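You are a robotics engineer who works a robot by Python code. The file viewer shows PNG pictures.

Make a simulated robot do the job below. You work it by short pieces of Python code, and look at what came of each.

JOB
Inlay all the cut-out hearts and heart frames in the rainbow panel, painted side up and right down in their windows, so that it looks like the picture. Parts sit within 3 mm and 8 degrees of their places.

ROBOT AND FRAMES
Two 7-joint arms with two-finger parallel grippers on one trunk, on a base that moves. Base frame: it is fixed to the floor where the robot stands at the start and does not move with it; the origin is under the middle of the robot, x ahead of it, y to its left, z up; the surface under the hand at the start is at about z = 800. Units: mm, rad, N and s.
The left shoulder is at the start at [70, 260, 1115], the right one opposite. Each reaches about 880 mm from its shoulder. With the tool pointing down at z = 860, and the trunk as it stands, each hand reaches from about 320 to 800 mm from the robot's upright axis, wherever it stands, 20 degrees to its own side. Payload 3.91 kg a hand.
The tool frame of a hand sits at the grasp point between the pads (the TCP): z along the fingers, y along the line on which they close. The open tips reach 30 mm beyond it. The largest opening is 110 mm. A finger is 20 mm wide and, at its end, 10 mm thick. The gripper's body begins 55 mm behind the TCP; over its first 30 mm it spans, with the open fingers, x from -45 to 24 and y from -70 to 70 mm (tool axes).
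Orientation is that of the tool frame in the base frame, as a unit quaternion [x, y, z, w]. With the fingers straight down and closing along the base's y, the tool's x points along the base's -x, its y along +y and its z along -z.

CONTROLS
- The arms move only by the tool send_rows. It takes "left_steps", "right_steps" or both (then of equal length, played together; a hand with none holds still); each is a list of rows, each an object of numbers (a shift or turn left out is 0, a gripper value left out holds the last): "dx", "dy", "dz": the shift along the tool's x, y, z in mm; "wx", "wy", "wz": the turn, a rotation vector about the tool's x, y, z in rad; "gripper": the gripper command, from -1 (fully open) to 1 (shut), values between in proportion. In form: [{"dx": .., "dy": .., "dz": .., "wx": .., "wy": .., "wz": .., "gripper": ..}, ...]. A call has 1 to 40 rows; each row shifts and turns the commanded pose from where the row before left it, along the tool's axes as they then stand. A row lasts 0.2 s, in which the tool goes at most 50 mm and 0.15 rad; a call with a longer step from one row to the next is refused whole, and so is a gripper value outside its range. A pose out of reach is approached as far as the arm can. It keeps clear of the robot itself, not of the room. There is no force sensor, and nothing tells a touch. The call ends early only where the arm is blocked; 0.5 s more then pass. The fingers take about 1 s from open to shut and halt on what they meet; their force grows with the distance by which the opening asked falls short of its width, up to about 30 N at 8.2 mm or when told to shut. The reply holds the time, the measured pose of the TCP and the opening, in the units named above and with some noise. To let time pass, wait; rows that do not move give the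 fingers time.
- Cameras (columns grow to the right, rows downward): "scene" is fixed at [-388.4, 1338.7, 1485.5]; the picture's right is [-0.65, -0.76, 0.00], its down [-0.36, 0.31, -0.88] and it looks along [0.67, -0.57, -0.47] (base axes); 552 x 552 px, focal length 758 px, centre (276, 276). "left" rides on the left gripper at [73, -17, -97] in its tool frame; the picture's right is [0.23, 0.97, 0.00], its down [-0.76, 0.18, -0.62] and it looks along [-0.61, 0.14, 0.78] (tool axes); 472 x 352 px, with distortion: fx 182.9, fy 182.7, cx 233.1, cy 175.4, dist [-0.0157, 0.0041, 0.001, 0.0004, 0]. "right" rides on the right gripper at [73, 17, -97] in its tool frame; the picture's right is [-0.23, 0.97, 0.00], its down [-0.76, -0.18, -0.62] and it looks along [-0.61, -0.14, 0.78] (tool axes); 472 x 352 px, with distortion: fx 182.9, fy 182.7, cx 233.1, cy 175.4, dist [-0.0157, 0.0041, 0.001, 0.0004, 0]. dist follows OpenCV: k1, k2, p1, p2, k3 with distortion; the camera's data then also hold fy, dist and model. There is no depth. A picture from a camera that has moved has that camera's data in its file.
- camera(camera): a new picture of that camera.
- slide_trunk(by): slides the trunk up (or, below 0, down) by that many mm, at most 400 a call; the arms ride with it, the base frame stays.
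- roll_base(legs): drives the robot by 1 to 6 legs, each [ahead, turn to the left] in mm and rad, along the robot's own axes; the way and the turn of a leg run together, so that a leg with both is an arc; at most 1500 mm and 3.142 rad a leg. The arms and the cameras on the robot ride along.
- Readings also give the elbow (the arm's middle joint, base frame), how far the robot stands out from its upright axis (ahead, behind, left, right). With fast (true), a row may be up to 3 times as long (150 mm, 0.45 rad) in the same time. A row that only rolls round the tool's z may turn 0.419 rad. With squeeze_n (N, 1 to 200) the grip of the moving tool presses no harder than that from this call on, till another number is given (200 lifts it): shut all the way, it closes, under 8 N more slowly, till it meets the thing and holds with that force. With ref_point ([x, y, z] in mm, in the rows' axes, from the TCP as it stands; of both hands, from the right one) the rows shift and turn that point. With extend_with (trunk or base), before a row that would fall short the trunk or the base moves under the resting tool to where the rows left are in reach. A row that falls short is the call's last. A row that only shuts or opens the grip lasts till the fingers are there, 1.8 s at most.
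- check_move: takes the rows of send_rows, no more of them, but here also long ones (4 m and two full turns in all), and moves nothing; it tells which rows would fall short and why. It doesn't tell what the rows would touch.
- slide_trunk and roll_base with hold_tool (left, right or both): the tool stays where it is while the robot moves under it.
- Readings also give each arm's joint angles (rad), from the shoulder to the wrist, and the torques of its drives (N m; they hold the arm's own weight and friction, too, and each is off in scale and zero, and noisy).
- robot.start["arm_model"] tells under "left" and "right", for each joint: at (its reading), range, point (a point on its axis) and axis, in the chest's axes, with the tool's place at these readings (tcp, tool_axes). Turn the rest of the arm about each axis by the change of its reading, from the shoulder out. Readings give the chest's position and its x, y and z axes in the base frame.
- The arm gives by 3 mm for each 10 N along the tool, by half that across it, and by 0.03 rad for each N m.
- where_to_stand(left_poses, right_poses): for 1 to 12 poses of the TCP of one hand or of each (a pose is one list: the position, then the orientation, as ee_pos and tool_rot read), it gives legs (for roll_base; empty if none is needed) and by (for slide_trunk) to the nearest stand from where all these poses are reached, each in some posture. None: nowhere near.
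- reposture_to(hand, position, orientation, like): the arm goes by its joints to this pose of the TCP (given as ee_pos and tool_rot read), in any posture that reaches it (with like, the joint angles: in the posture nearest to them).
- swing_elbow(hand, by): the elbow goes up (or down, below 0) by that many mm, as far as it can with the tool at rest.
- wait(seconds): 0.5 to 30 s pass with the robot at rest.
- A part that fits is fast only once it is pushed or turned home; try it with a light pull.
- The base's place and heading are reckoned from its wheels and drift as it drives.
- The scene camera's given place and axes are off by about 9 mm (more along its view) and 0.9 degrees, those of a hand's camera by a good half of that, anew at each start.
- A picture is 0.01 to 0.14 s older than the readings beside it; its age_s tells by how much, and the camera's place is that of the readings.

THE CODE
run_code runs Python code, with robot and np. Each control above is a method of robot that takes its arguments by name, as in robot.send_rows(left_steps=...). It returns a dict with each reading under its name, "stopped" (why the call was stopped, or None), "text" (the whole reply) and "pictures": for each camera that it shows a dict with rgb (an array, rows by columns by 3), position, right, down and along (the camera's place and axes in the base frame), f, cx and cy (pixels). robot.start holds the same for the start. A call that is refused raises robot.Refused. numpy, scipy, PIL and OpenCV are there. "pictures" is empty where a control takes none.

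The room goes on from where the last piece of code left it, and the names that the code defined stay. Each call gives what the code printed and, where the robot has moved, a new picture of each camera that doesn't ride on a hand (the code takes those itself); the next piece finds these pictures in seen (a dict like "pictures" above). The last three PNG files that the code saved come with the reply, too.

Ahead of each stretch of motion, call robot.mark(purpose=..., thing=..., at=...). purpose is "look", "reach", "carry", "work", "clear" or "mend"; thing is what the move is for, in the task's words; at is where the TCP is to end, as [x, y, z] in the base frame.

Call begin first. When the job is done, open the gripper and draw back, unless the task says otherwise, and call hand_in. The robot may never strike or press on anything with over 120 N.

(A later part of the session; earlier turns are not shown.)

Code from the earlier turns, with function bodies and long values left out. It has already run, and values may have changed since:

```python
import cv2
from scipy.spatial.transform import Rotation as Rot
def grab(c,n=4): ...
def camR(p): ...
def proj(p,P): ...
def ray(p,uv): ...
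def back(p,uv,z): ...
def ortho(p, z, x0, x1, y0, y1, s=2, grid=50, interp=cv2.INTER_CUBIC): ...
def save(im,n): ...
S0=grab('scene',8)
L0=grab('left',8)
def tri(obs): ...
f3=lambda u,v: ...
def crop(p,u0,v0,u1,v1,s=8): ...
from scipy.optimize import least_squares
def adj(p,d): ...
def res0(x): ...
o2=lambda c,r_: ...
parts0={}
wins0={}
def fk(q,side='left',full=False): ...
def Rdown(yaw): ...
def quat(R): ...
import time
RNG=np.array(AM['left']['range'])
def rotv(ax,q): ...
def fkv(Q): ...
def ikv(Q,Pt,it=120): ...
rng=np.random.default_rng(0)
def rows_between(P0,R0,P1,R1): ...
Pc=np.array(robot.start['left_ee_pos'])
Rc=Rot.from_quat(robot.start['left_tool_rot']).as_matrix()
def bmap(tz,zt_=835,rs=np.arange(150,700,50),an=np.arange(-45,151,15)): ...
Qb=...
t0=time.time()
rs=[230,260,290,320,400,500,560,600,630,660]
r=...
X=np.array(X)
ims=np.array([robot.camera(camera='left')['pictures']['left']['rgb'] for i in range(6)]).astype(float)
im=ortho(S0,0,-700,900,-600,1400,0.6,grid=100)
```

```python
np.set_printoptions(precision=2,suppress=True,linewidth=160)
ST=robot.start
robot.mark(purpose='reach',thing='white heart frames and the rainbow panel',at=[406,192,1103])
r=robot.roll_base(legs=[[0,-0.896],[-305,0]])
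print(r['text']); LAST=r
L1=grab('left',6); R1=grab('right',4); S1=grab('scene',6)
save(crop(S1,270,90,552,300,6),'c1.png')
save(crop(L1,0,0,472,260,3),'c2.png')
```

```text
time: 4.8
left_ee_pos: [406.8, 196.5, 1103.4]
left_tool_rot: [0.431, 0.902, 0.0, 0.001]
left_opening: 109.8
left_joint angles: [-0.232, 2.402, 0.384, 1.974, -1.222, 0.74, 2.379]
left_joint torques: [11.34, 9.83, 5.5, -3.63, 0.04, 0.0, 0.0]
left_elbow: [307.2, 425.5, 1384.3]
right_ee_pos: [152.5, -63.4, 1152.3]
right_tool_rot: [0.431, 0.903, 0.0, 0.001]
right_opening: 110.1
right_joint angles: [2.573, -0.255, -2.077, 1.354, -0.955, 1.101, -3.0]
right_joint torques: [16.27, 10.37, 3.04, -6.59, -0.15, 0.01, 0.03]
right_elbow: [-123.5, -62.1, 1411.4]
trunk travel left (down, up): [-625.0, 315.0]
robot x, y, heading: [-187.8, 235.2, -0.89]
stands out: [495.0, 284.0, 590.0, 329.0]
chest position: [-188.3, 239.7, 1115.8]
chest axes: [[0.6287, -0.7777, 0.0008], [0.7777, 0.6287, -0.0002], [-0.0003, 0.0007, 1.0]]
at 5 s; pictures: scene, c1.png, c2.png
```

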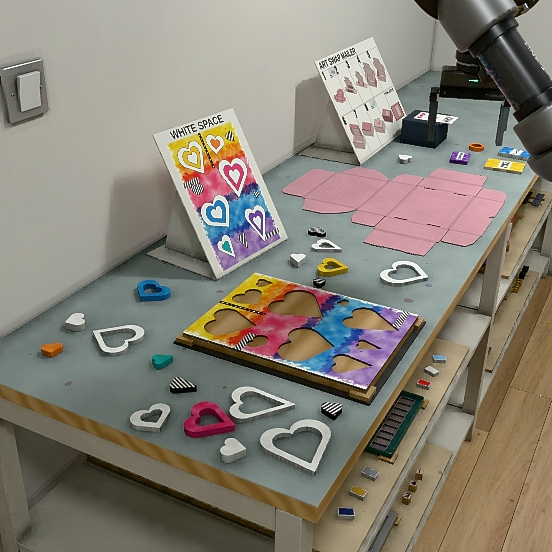

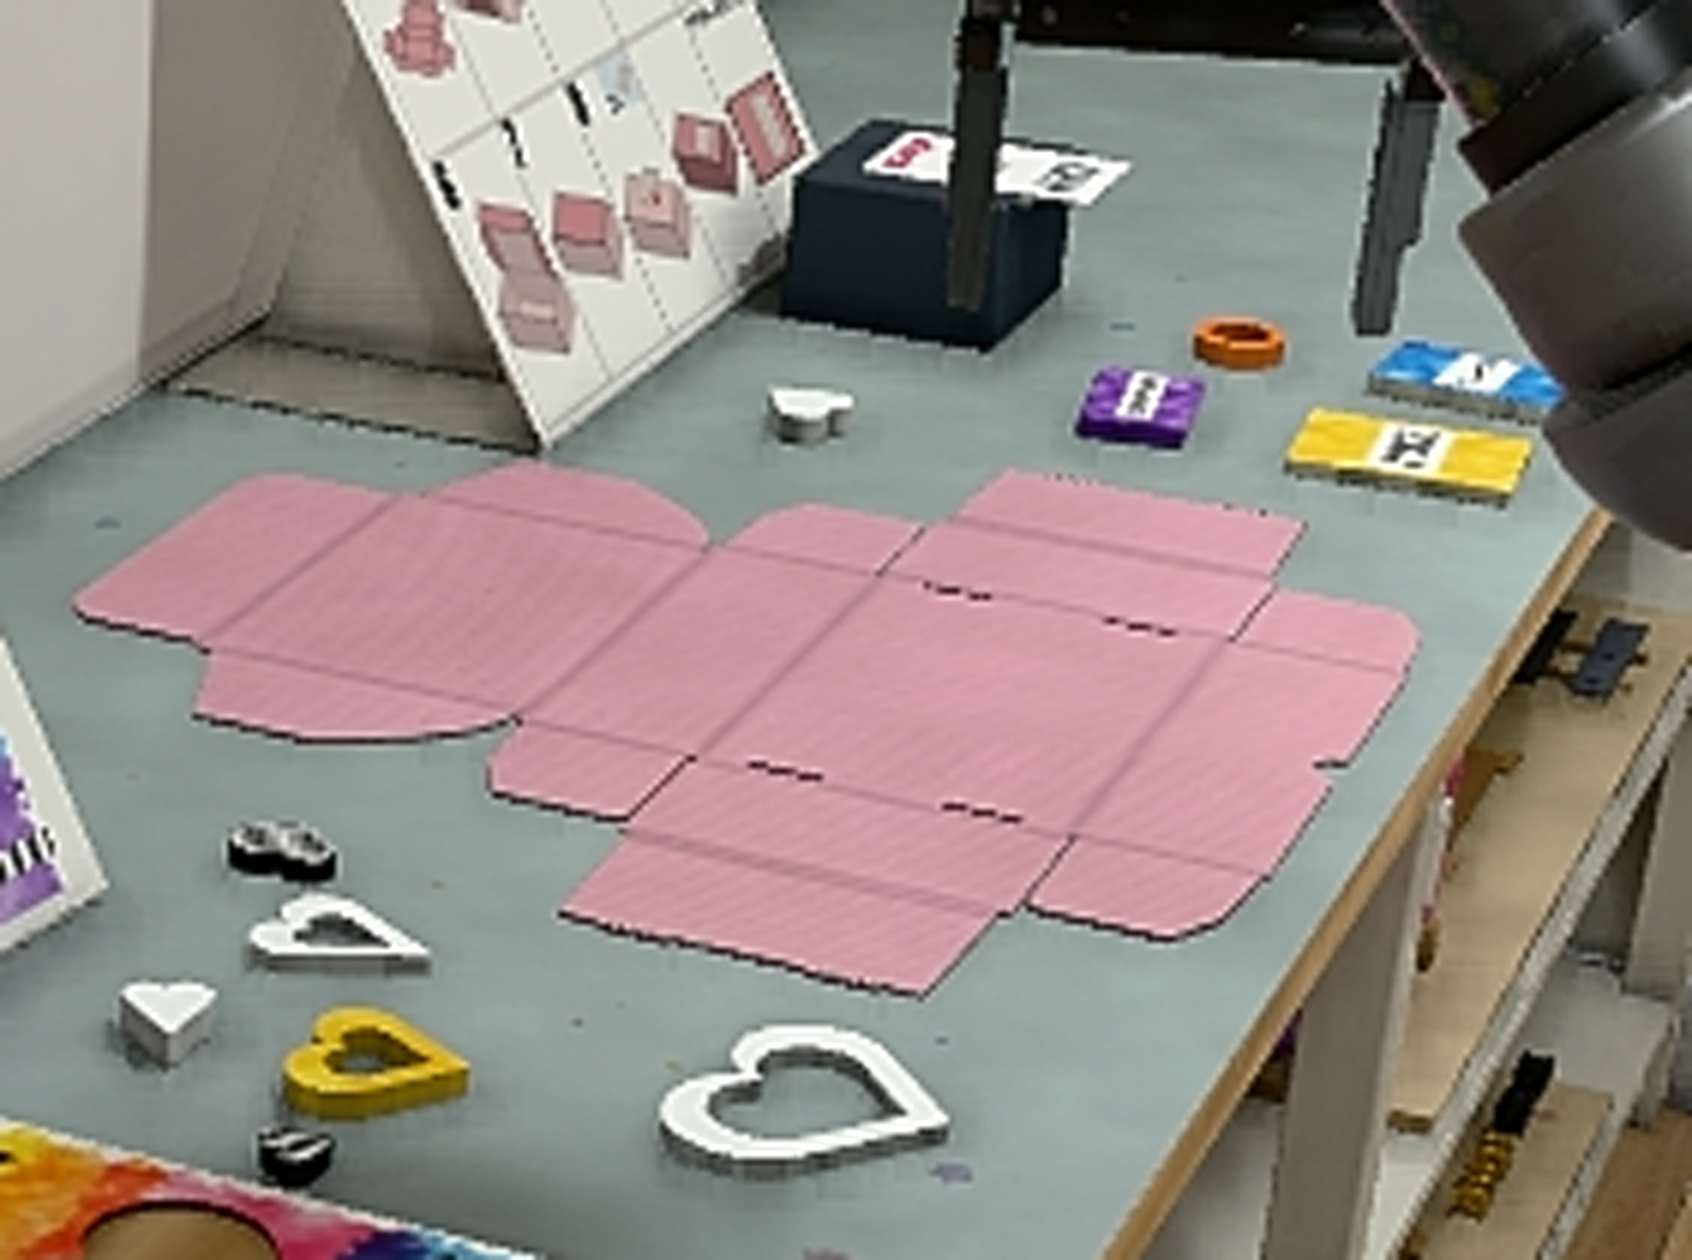

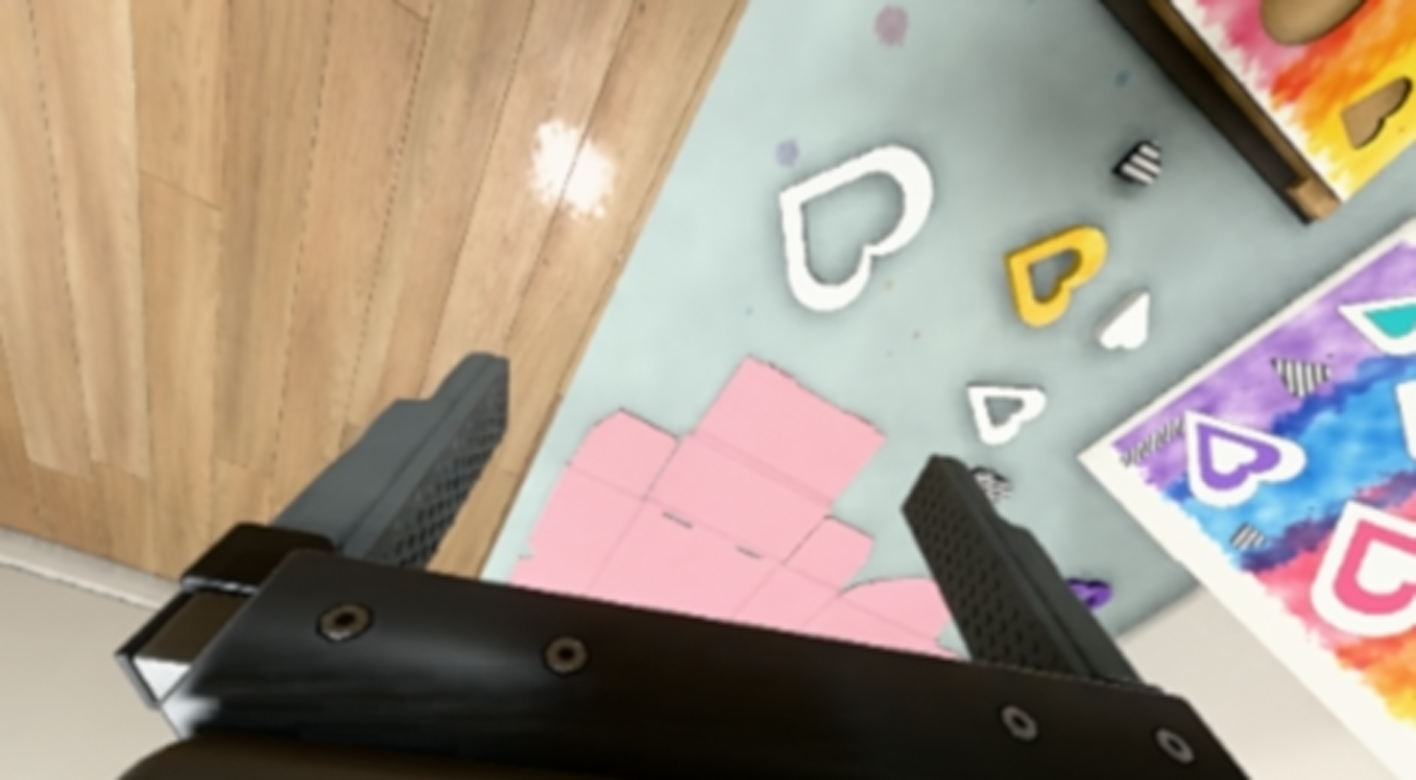

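```python
def rd(r,side='left'):
    return np.array(r[side+'_ee_pos'],float),Rot.from_quat(r[side+'_tool_rot']).as_matrix()
def yaw_of(R): return np.arctan2(-R[1,0],-R[0,0])
CMD={'P':rd(LAST)[0],'R':Rdown(yaw_of(rd(LAST)[1])),'yaw':yaw_of(rd(LAST)[1]),'g':-1.0}
LOG=[]; VIEWS=[]
def gval(w): return float(np.clip(1-2*w/110,-1,1))
def plan_rows(way,vmax=46,wmax=0.145,acc=18,g=None,gstart=0.0,blend=25,vend=None):
    # way: list of (x,y,z,yaw). One flowing path with rounded corners, eased at both ends.
    pts=np.array([np.r_[CMD['P'],CMD['yaw']]]+[list(w) for w in way],float)
    k=vmax/wmax; Q=pts*[1,1,1,k]
    dense=[Q[0]]
    for i in range(1,len(Q)-1):
        a=Q[i-1]-Q[i]; b=Q[i+1]-Q[i]; la,lb=np.linalg.norm(a),np.linalg.norm(b)
        d=min(blend,la*0.45,lb*0.45); A=Q[i]+a/la*d; B=Q[i]+b/lb*d
        for t in np.linspace(0,1,9): dense.append((1-t)**2*A+2*t*(1-t)*Q[i]+t*t*B)
    dense.append(Q[-1]); dense=np.array(dense)
    dd=np.diff(dense,axis=0); L=np.r_[0,np.cumsum(np.maximum(np.linalg.norm(dd[:,:3],axis=1),np.abs(dd[:,3]))+1e-9)]
    n=1
    a1=acc if vend is None else vend
    while True:
        st=np.minimum(np.minimum(acc*(np.arange(n)+0.6),a1*(np.arange(n)[::-1]+0.6)),vmax)
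        if st.sum()>=L[-1]: break
        n+=1
    sp=np.cumsum(st)/st.sum()*L[-1]
    W=np.stack([np.interp(sp,L,dense[:,j]) for j in range(4)],1)/[1,1,1,k]
    rows=[]; P,R=CMD['P'],CMD['R']
    for i,w in enumerate(W):
        R1=Rdown(w[3]); row={a:float(b) for a,b in rows_between(P,R,w[:3],R1).items()}
        if g is not None and i>=gstart*n: row['gripper']=float(g)
        rows.append(row); P,R=w[:3],R1
    return rows,W
def report(r):
    P,R=rd(r); e=Rot.from_matrix(R@CMD['R'].T).as_rotvec()
    print('t=%.1f'%r['time'],'stopped',r['stopped'],'P',P,'err',P-CMD['P'],'rot err mrad',e*1000,'open',r['left_opening'],'q',np.array(r['left_joint angles']),'elbow',r['left_elbow'])
def go(way,check=True,sq=None,**kw):
    global LAST
    rows,W=plan_rows(way,**kw)
    if check:
        t=robot.check_move(left_steps=rows[:40])['text']
        if 'every row' not in t: raise RuntimeError(t)
    for i in range(0,len(rows),40):
        r=robot.send_rows(left_steps=rows[i:i+40],**({'squeeze_n':sq} if sq else {}))
    CMD.update(P=W[-1,:3].copy(),yaw=W[-1,3],R=Rdown(W[-1,3]))
    if kw.get('g') is not None: CMD['g']=kw['g']
    LAST=r; LOG.append((dict(CMD),r)); report(r)
    if r['stopped']: print(r['text']); raise RuntimeError('stopped')
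    return r
EPOCH=1
def view(n=6,tag=''):
    p=grab('left',n); p['tcp'],p['Rt']=rd(LAST); p['cmd']=dict(CMD); p['open']=LAST['left_opening']; p['epoch']=EPOCH; p['tag']=tag; p['id']=len(VIEWS)
    VIEWS.append(p); return p
for p,r_,e in [(L0,ST,0),(L1,LAST,1)]:
    p['tcp'],p['Rt']=rd(r_); p['open']=r_['left_opening']; p['epoch']=e; p['tag']='high'; p['id']=len(VIEWS); p['cmd']=None; VIEWS.append(p)
    print(p['Rt'].T@(p['position']-p['tcp']),(camR(p)@p['Rt']).round(4))
robot.mark(purpose='reach',thing='big white heart frame',at=[202,771,833])
go([(370,600,1000,-0.98)])
A=view(8,'A')
save(crop(A,0,0,472,260,3),'c2.png')
save(ortho(A,820,150,700,300,850,2.5),'o.png')
```

```text
[ 73.1  -18.71 -96.74] [[ 0.23  0.97 -0.  ]
 [-0.76  0.18 -0.62]
 [-0.61  0.14  0.78]]
[ 71.18 -17.61 -96.74] [[ 0.23  0.97 -0.  ]
 [-0.76  0.18 -0.62]
 [-0.61  0.14  0.78]]
t=7.7 stopped None P [ 371.4  599.4 1000.9] err [ 1.4 -0.6  0.9] rot err mrad [-0.82  2.71  7.97] open 109.8 q [ 0.81  2.46 -1.12  2.02 -1.23  0.47  1.26] elbow [135.7, 659.3, 1318.2]
at 8 s; pictures: scene, c2.png, o.png
```

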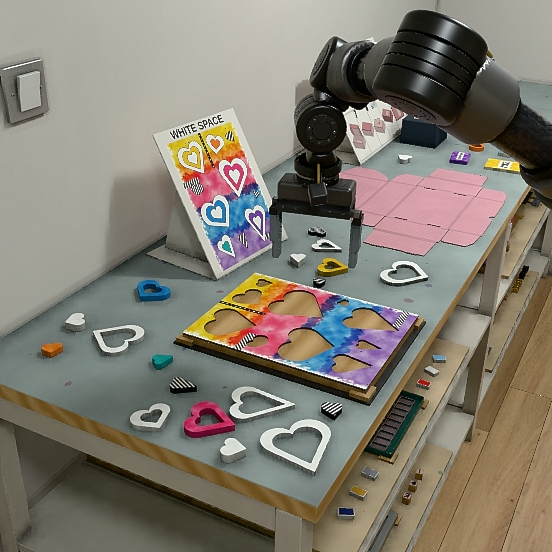

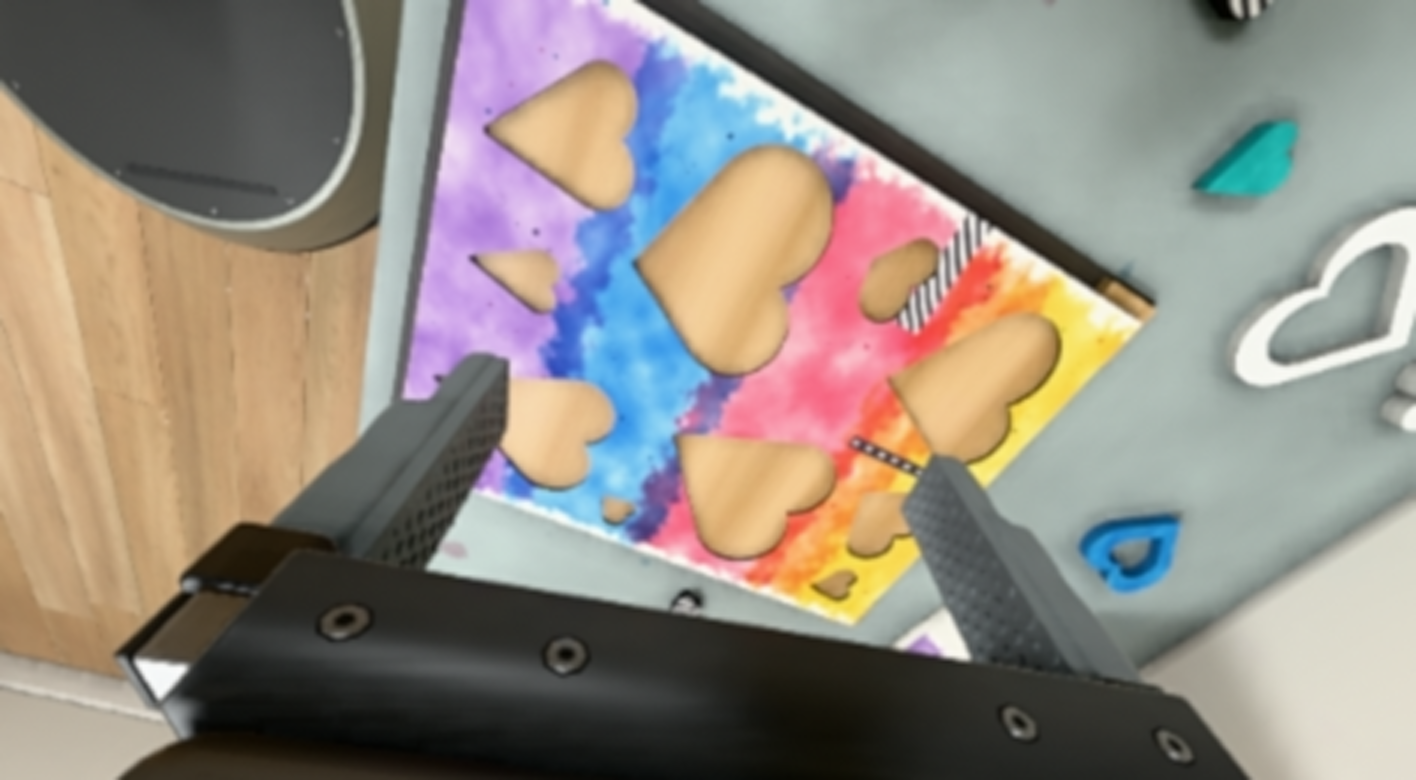

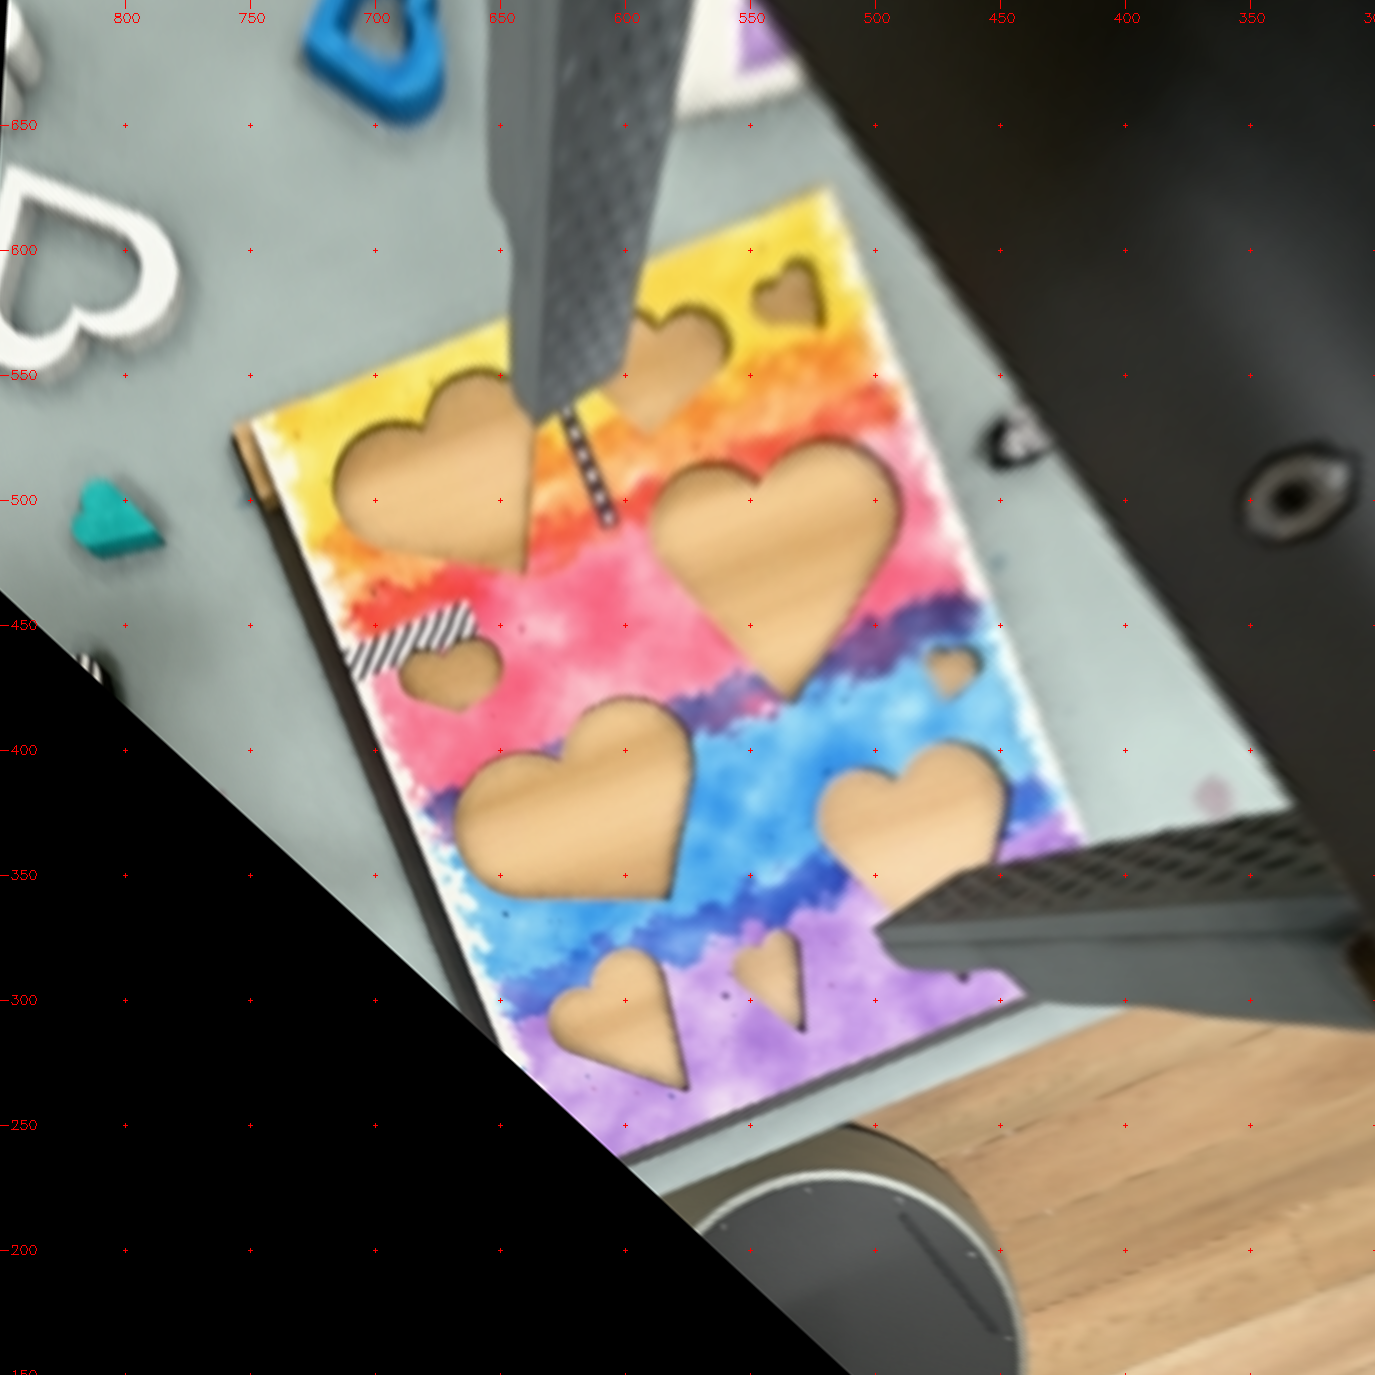

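```python
go([(205,788,885,-1.08)])
B=view(8,'Wpink hover')
save(crop(B,0,0,472,260,3),'c2.png')
save(ortho(B,808,80,400,620,960,4,grid=20),'o.png')
np.set_printoptions(precision=4)
for p in VIEWS:
    print(p['Rt'].T@(p['position']-p['tcp']),Rot.from_matrix(camR(p)@p['Rt']).as_rotvec())
    if p['cmd']: print('   cmd',p['cmd']['R'].T@(p['position']-p['cmd']['P']),Rot.from_matrix(camR(p)@p['cmd']['R']).as_rotvec())
np.set_printoptions(precision=2)
```

```text
Traceback (most recent call last):
  File "code13", line 2, in <module>
    go([(205,788,885,-1.08)])
    ~~^^^^^^^^^^^^^^^^^^^^^^^
  File "code12", line 41, in go
    if 'every row' not in t: raise RuntimeError(t)
                             ^^^^^^^^^^^^^^^^^^^^^
RuntimeError: left hand would fall short: row 5, 6, 7, 8, 9 (row 5: joint 2, 5 at its end (1 is at the shoulder); short by 39.0 mm and 0.017 rad; another posture of the arm reaches the last pose; with extend_with the robot looks for a place from which the rows are in reach)
at 8 s; pictures: scene
```

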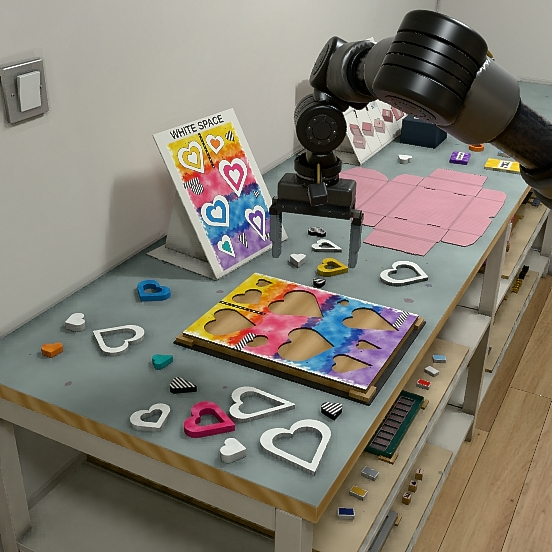

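```python
def chk(way,**kw):
    rows,W=plan_rows(way,**kw); t=robot.check_move(left_steps=rows[:40])['text']; return 'ok' if 'every row' in t else t[22:140]
for z in [900,885,870,850,833]:
    print(z,chk([(330,650,z+10,-1.0),(205,788,z,-1.08)]))
for k,P in list(parts0.items())+[('w_'+k,P) for k,P in wins0.items()]:
    print(k,[chk([(380,600,900,-1.0),(P[0]+3,P[1]+5,z,-1.08)])[:45] for z in (890,840)])
```

```text
900 ok
885 ok
870 ok
850 ok
833 ok
Wpink ['ok', 'ok']
S_left ['ok', 'ok']
H1 ['ok', 'ok']
Wpurple ['ok', 'ok']
pink ['ok', 'ok']
Worange ['ok', 'ok']
S_long ['ok', 'ok']
teal ['ok', 'ok']
Wyellow ['hort: row 10, 11, 12 (row 10: the arm is stre', 'hort: row 10, 11, 12 (row 10: the arm is stre']
orange ['hort: row 10, 11, 12, 13, 14 (row 10: the arm', 'hort: row 10, 11, 12, 13, 14 (row 10: the arm']
H2 ['hort: row 10, 11, 12, 13, 14 (row 10: the arm', 'hort: row 10, 11, 12, 13, 14 (row 10: the arm']
blue ['hort: row 10, 11, 12 (row 10: the arm is stre', 'hort: row 10, 11, 12 (row 10: joint 1 at its ']
Wblue ['ok', 'ok']
S_tiny ['ok', 'ok']
yellow ['ok', 'ok']
H3 ['ok', 'ok']
Wteal ['ok', 'ok']
S_round ['ok', 'hort: row 14, 15 (row 14: joint 1 at its end ']
purple ['hort: row 13, 14, 15, 16, 17, 18 (row 13: joi', 'hort: row 13, 14, 15, 16, 17, 18 (row 13: joi']
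w_yellow ['ok', 'ok']
w_orange ['ok', 'ok']
w_S_a ['ok', 'ok']
w_pink ['ok', 'ok']
w_S_round ['ok', 'ok']
w_blue ['ok', 'ok']
w_S_tiny ['ok', 'ok']
w_purple ['ok', 'ok']
w_teal ['ok', 'ok']
w_S_long ['ok', 'ok']
at 8 s; pictures: scene
```

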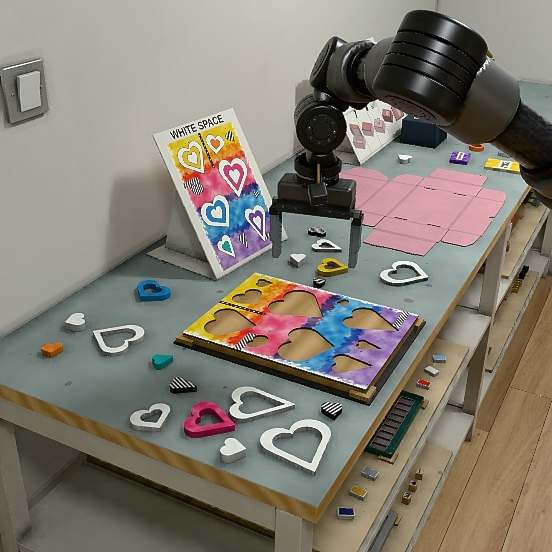

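```python
go([(315,665,910,-1.02),(205,788,885,-1.08)],blend=60)
B=view(8,'Wpink hover')
save(crop(B,0,0,472,260,3),'c2.png')
save(ortho(B,808,80,400,620,960,4,grid=20),'o.png')
np.set_printoptions(precision=4)
for p in VIEWS:
    print(p['Rt'].T@(p['position']-p['tcp']),Rot.from_matrix(camR(p)@p['Rt']).as_rotvec())
    if p['cmd']: print('   cmd',p['cmd']['R'].T@(p['position']-p['cmd']['P']),Rot.from_matrix(camR(p)@p['cmd']['R']).as_rotvec())
np.set_printoptions(precision=2)
```

```text
t=10.7 stopped None P [206.6 786.3 884.6] err [ 1.6 -1.7 -0.4] rot err mrad [-1.03 -1.72  2.25] open 109.8 q [ 0.65  2.53 -2.25  1.85 -0.21  0.44  0.75] elbow [119.9, 646.5, 1338.2]
[ 73.1    -18.7066 -96.7376] [ 0.5674  0.4505 -1.2882]
[ 71.1845 -17.6145 -96.7439] [ 0.5663  0.4485 -1.2877]
[ 71.5544 -18.0719 -95.2918] [ 0.5693  0.4518 -1.2882]
   cmd [ 70.0525 -17.5548 -96.3   ] [ 0.5677  0.4502 -1.28  ]
[ 72.562  -19.0574 -97.9444] [ 0.567   0.4507 -1.2873]
   cmd [ 70.4334 -18.7115 -97.4   ] [ 0.5694  0.4507 -1.285 ]
at 11 s; pictures: scene, c2.png, o.png
```

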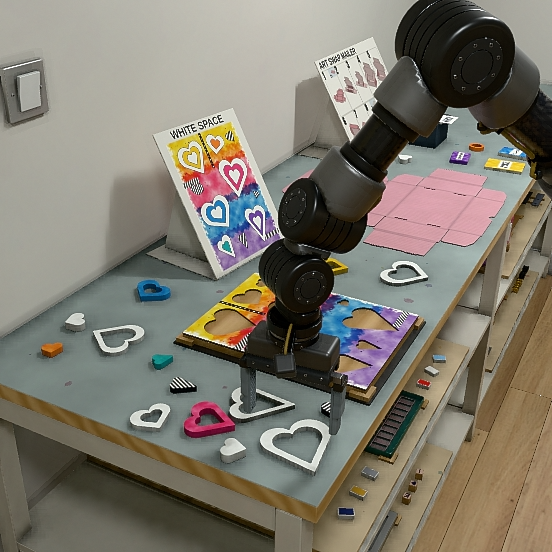

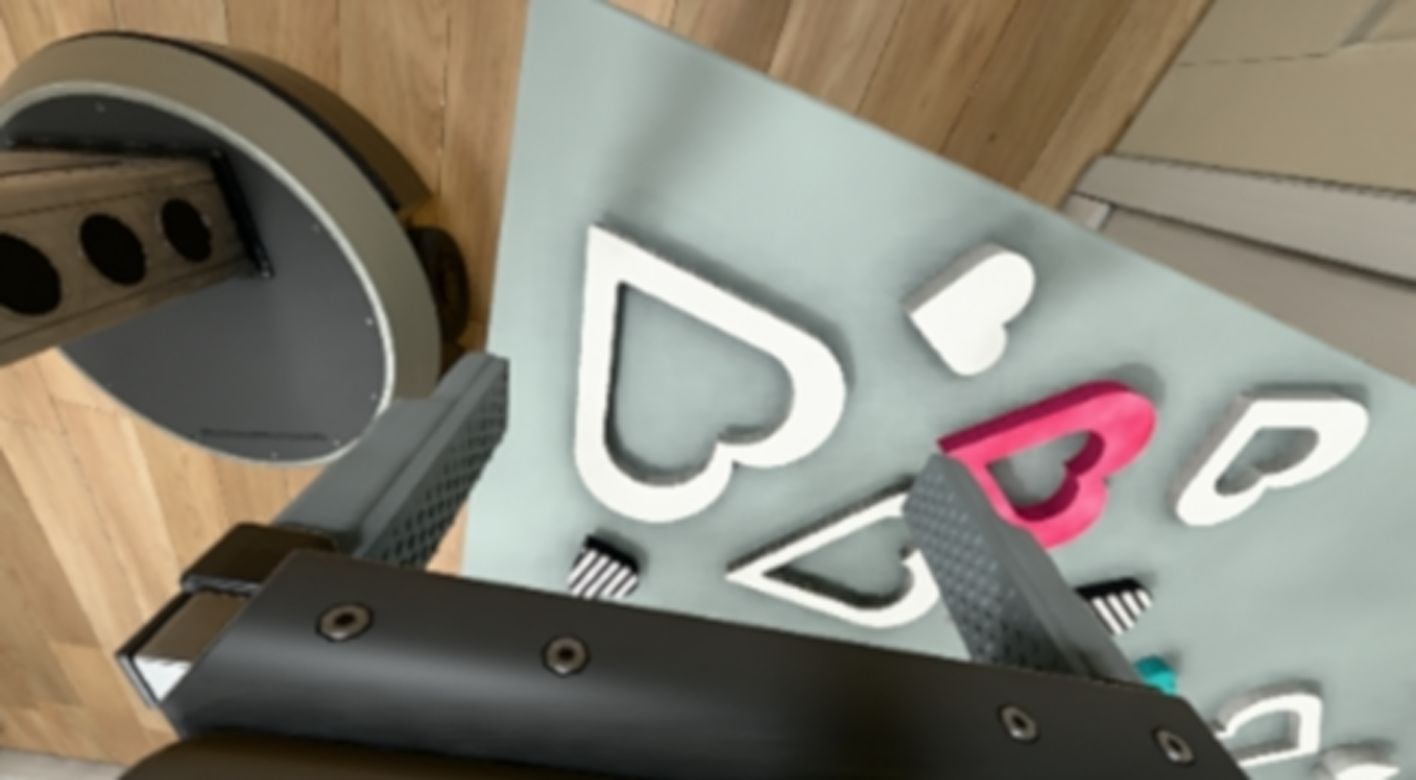

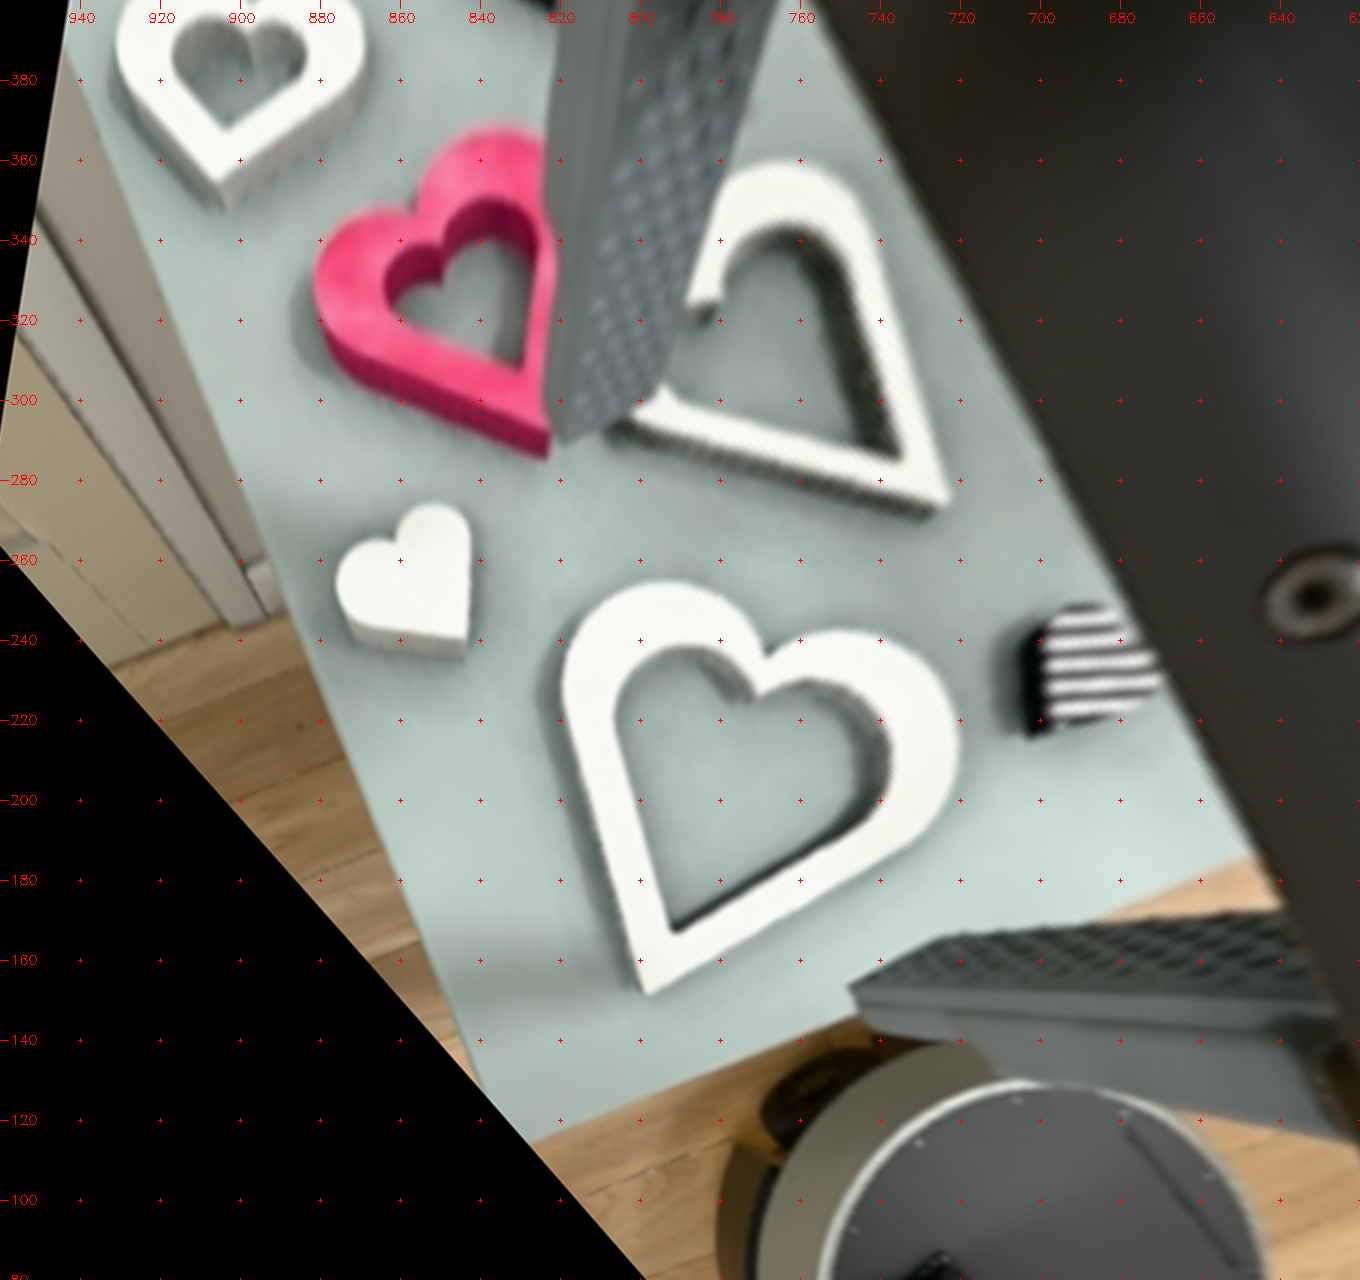

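```python
RM0=Rot.from_rotvec([0.5675,0.4504,-1.288]).as_matrix()  # camera axes (rows) in the tool frame
PM0=np.array([72.6,-17.5,-97.0])
def toolcam(PM=None,RM=None):
    PM=PM0 if PM is None else PM; RM=RM0 if RM is None else RM
    q={k:B[k] for k in ['f','fy','cx','cy','dist']}; q.update(position=PM,right=RM[0],down=RM[1],along=RM[2]); return q
tc=toolcam()
def zoom(p,u0,v0,u1,v1,s,pts=None,col=(255,0,0)):
    im=crop(p,u0,v0,u1,v1,s).copy()
    if pts is not None:
        for u,v in pts: cv2.circle(im,(int(round((u-u0+.5)*s-.5)),int(round((v-v0+.5)*s-.5))),2,col,-1)
    return im
pts=proj(tc,np.array([[x,y,z] for x in (-10,10) for y in (-65,-55,55,65) for z in (30,)]+[[x,y,z] for x in (-10,10) for y in (-55,55) for z in (20,10,0,-10,-20)],float))
print(pts[:8])
save(np.vstack([np.hstack([zoom(p,120,105,190,175,12,pts),zoom(p,285,135,355,205,12,pts)]) for p in (A,L1)]),'c1.png')
print(B['rgbf'][100:116,190:200,1].round())
```

```text
[[150.17 144.  ]
 [163.22 146.51]
 [292.43 171.52]
 [302.92 173.57]
 [148.89 119.94]
 [163.13 122.9 ]
 [302.86 152.4 ]
 [314.08 154.81]]
[[180. 178. 177. 178. 203. 242. 249. 249. 249. 248.]
 [180. 177. 177. 178. 204. 242. 249. 249. 249. 249.]
 [180. 177. 176. 178. 203. 242. 249. 248. 248. 248.]
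 [179. 176. 176. 178. 205. 243. 250. 249. 249. 248.]
 [179. 177. 176. 181. 214. 245. 249. 249. 249. 248.]
 [180. 177. 176. 184. 219. 246. 249. 248. 249. 249.]
 [178. 177. 176. 184. 221. 246. 249. 249. 248. 248.]
 [178. 176. 176. 186. 223. 247. 249. 249. 249. 248.]
 [179. 177. 176. 189. 229. 248. 249. 249. 249. 249.]
 [178. 176. 176. 191. 233. 249. 249. 249. 249. 249.]
 [177. 176. 174. 194. 239. 249. 249. 249. 248. 249.]
 [178. 175. 174. 195. 240. 250. 248. 249. 249. 249.]
 [178. 174. 173. 195. 240. 250. 249. 248. 249. 249.]
 [178. 174. 173. 194. 241. 250. 249. 249. 249. 249.]
 [178. 175. 173. 195. 240. 250. 249. 249. 249. 249.]
 [178. 175. 174. 195. 240. 250. 249. 249. 249. 249.]]
at 11 s; pictures: c1.png
```

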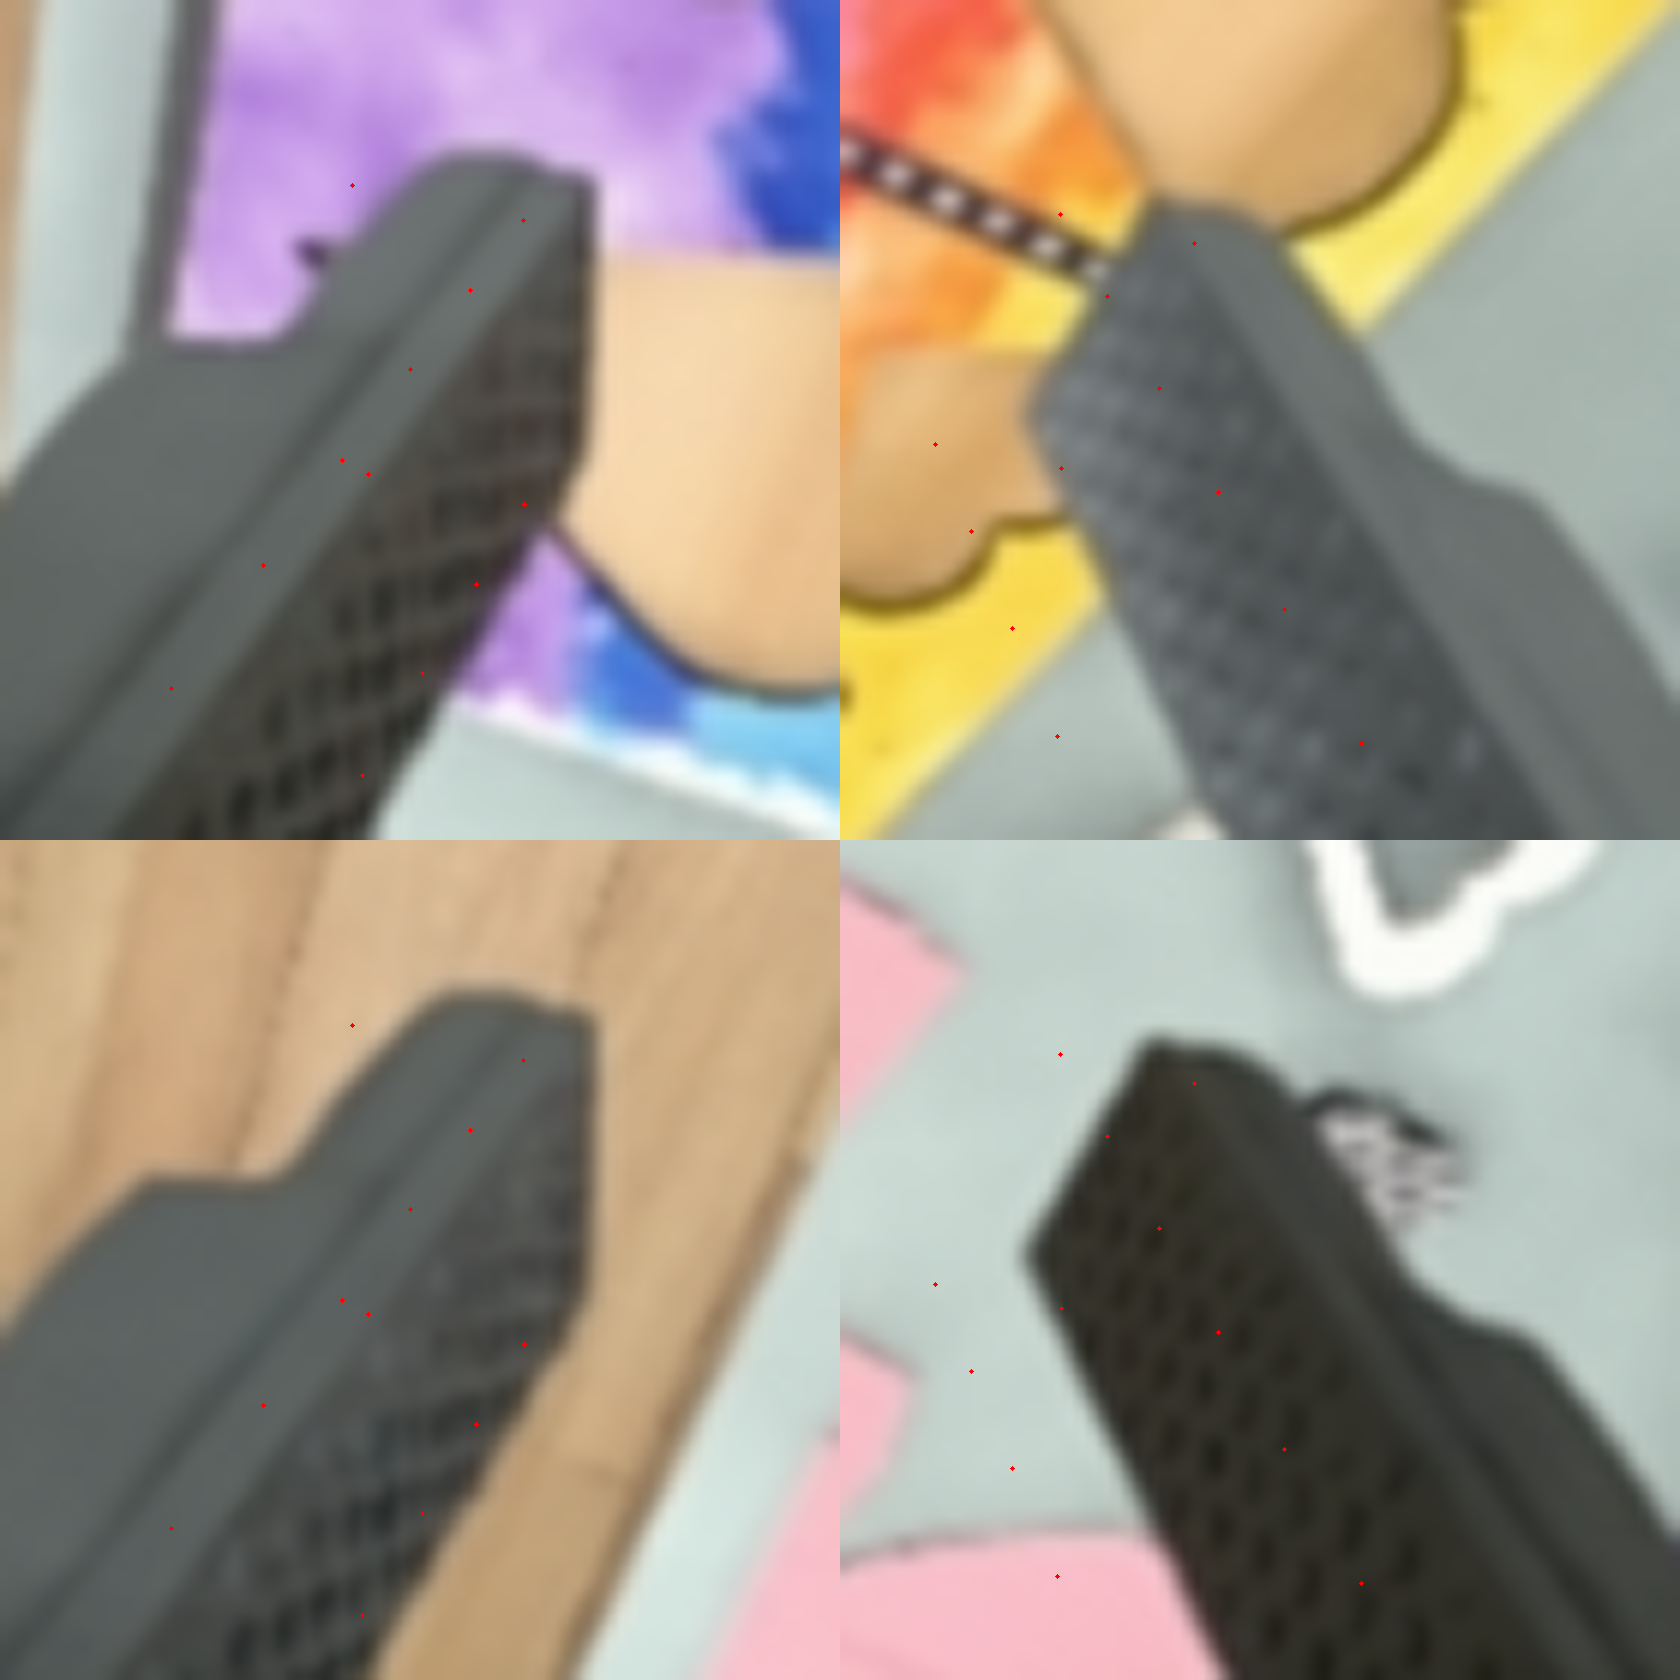

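```python
from scipy.special import erf
from scipy.ndimage import map_coordinates, gaussian_filter, gaussian_filter1d
Phi=lambda x:0.5*(1+erf(x/np.sqrt(2)))
GAM=1.0
def samp(img,uv):
    sh=uv.shape[:-1]; u=uv.reshape(-1,2)
    return np.stack([map_coordinates(img[...,c],[u[:,1],u[:,0]],order=1,mode='nearest') for c in range(img.shape[2])],-1).reshape(*sh,img.shape[2])
def edge_fit(img,pix,m,w=None,D=3.0,sig=0.8,half=2.5,wall=None,lam=0.3,tang=(-0.8,0,0.8),top=None,toptol=35):
    # pix: N x 2, m: N x 2 unit normals pointing off the top face, w: wall width in px. Gives offset, contrast, rms, top colour
    N=len(pix); w=np.zeros(N) if w is None else np.clip(w,0,None)
    st=0.25; ext=2.5
    s=np.arange(-D-half,D+half+ext+1e-6,st); t=np.c_[-m[:,1],m[:,0]]
    I=np.mean([samp(img,pix[:,None]+s[None,:,None]*m[:,None]+a*t[:,None]) for a in tang],0)
    nw=int(round((2*half+ext)/st))+1; x=-half+st*np.arange(nw)
    wide=w>3.2; we=np.where(wide,50,w)
    Wt=(x[None]<=half+np.where(wide,0,np.minimum(w,ext))[:,None]+1e-6).astype(float)
    f1=Phi(x/sig)[None]+0*we[:,None]; f2=Phi((x[None]-we[:,None])/sig)
    Bm=np.stack([1-f1,f1-f2,f2],-1)*Wt[...,None]
    # prior: wall colour = wall * top colour
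    pr=np.array([-(wall if wall is not None else 0.5),1,0.]); lamv=np.where(wide,0,lam)
    G=Bm.transpose(0,2,1)@Bm+lamv[:,None,None]*np.outer(pr,pr)+1e-6*np.eye(3); Gi=np.linalg.inv(G)
    nd=int(round(2*D/st))+1
    Y=np.stack([I[:,k:k+nw] for k in range(nd)],1)*Wt[:,None,:,None]
    b=np.einsum('nwk,ndwc->ndkc',Bm,Y); c=np.einsum('nkl,ndlc->ndkc',Gi,b)
    rss=np.maximum((Y**2).sum((2,3))-(b*c).sum((2,3)),0)
    mean=Y.sum(2)/Wt.sum(1)[:,None,None]; tss=(Y**2).sum((2,3))-(mean**2).sum(2)*Wt.sum(1)[:,None]
    sc=(rss+20*Wt.sum(1)[:,None])/(tss+20*Wt.sum(1)[:,None])
    if top is not None: sc=sc+top(c[:,:,0])
    k=sc.argmin(1); ii=np.arange(N); kk=np.clip(k,1,nd-2)
    a0,a1,a2=sc[ii,kk-1],sc[ii,kk],sc[ii,kk+1]
    d=-D+st*(kk+np.clip(0.5*(a0-a2)/np.maximum(a0-2*a1+a2,1e-9),-1,1))
    con=np.sqrt(np.maximum(tss[ii,k],0)/Wt.sum(1))*2
    good=(k>0)&(k<nd-1)
    return d,con,np.where(good,sc[ii,k],9),c[ii,k]
def finger_lines(wd,hw=9.5,zt=30):
    Ls=[]
    for sg in (-1,1):
        y=sg*wd/2
        xs=np.linspace(-7,7,12); Ls.append((np.c_[xs,np.full(12,y),np.full(12,zt)],np.array([1.,0,0]),np.array([0,0,1.])))
        zs=np.linspace(26,-12,25); Ls.append((np.c_[np.full(25,-hw),np.full(25,y),zs],np.array([0,0,1.]),np.array([-1.,0,0])))
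        zs=np.linspace(24,-12,25); Ls.append((np.c_[np.full(25,hw),np.full(25,y),zs],np.array([0,0,1.]),np.array([1.,0,0])))
    return Ls
def imnorm(cam,X,T,Nn):
    p=proj(cam,X); t=proj(cam,X+0.2*T)-p; t/=np.linalg.norm(t,axis=-1,keepdims=True); m=np.c_[-t[:,1],t[:,0]]
    dn=(proj(cam,X+0.2*Nn)-p)/0.2; sg=np.sign((dn*m).sum(1)); m*=sg[:,None]
    return p,m,(dn*m).sum(1)
def mcam(x): return toolcam(PM0+x[:3],RM0@Rot.from_rotvec(x[3:6]).as_matrix().T)
cor=np.array([[9.5,-54.9,30],[-9.5,-54.9,30],[9.5,54.9,30],[-9.5,54.9,30]]); cuv=np.array([[169.4,119.5],[168.9,142],[310.3,150.3],[299.7,168.8]])
s=least_squares(lambda x:np.r_[(proj(mcam(x),cor)-cuv).ravel()/0.4,x[:3]/4,x[3:]/0.008],np.zeros(6)); xm=s.x; print(xm*[1,1,1,57.3,57.3,57.3],s.fun[:8]*.4)
FOBS=[]
for p in (L0,L1,A,B):
    for j,(X,T,Nn) in enumerate(finger_lines(109.8)):
        px,m,_=imnorm(mcam(xm),X,T,Nn); d,con,sc,c=edge_fit(p['rgbf'],px,m,D=2)
        ok=(sc<0.25)&(con>20)
        print(p['id'],j,ok.sum(),np.round(d[ok][::3],2))
        if ok.sum()>4: FOBS.append((j,ok,(px+d[:,None]*m)[ok],m[ok]))
def fres(x,hw,zt=30):
    Ls=finger_lines(109.8,hw,zt); out=[]
    for j,ok,q,m in FOBS:
        X,T,Nn=Ls[j]; px,mm,_=imnorm(mcam(x),X[ok],T,Nn); out.append(((px-q)*mm).sum(1))
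    return np.concatenate(out)
s=least_squares(lambda x:np.r_[fres(x,x[6])/0.5,x[:3]/4,x[3:6]/0.008],np.r_[xm,9.5],loss='soft_l1'); print(s.x*[1,1,1,57.3,57.3,57.3,1],fres(s.x,s.x[6]).std())
print(np.sqrt(np.diag(np.linalg.inv(s.jac.T@s.jac)))*[1,1,1,57.3,57.3,57.3,1]); xm=s.x[:6].copy(); HW=s.x[6]
```

```text
[-3.98 -3.81  0.74  0.32 -0.19 -0.12] [ 0.   -0.23  0.04  0.36  0.   -0.1  -0.09  0.01]
0 0 12 [-0.3  -0.05  0.01  0.1 ]
0 1 24 [-0.09  0.03 -0.07 -0.26 -0.81 -0.78 -0.02 -0.22]
0 2 3 [0.57]
0 3 12 [-0.25 -0.17 -0.13  0.06]
0 4 25 [ 0.03  0.01  0.07  0.02 -0.12 -0.17 -0.2  -0.16 -0.31]
0 5 14 [-0.05  0.13 -0.06 -0.08  0.26]
1 0 12 [-0.26 -0.2  -0.11 -0.02]
1 1 25 [-0.05 -0.14 -0.19 -0.36 -0.07 -0.36 -0.35 -0.31 -0.44]
1 2 6 [0.46 0.41]
1 3 12 [-0.21 -0.24 -0.24 -0.28]
1 4 25 [ 0.01 -0.04  0.02 -0.02 -0.15 -0.15 -0.3  -0.21 -0.34]
1 5 8 [0.21 0.24 0.11]
2 0 12 [-0.35 -0.21 -0.11 -0.05]
2 1 25 [-0.18  0.25 -0.21 -0.37 -0.11 -0.29 -0.28 -0.3  -0.39]
2 2 24 [0.37 0.16 0.04 0.34 0.18 0.44 0.37 0.37]
2 3 12 [ 0.23 -0.09 -0.48 -0.5 ]
2 4 25 [ 0.25  0.08  0.24  0.03  0.06 -0.01 -0.08  0.3  -0.29]
2 5 21 [0.33 0.19 0.13 0.13 0.12 0.45 0.4 ]
3 0 12 [-0.3  -0.18 -0.13 -0.06]
3 1 25 [-0.16 -0.21 -0.19 -0.37 -0.1  -0.31 -0.12 -0.3  -0.41]
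3 2 24 [0.32 0.37 0.2  0.47 0.29 0.34 0.39 0.36]
3 3 11 [-0.28  0.55 -0.31 -0.07]
3 4 21 [-0.29  0.18  0.03 -0.06 -0.04  0.09 -0.02]
3 5 8 [-0.49 -0.81 -0.78]
[-4.87 -3.93  0.54  0.33  0.19 -0.25  9.5 ] 0.24919781285404885
[0.32 0.42 0.24 0.11 0.17 0.13 0.03]
at 11 s; pictures: none, as the robot has not moved
```

```python
from scipy.interpolate import BSpline
from scipy.spatial import cKDTree
from matplotlib.path import Path as _P
```

```text
Traceback (most recent call last):
  File "code18", line 4, in <module>
    from matplotlib.path import Path as _P
ModuleNotFoundError: No module named 'matplotlib'
at 11 s; pictures: none, as the robot has not moved
```

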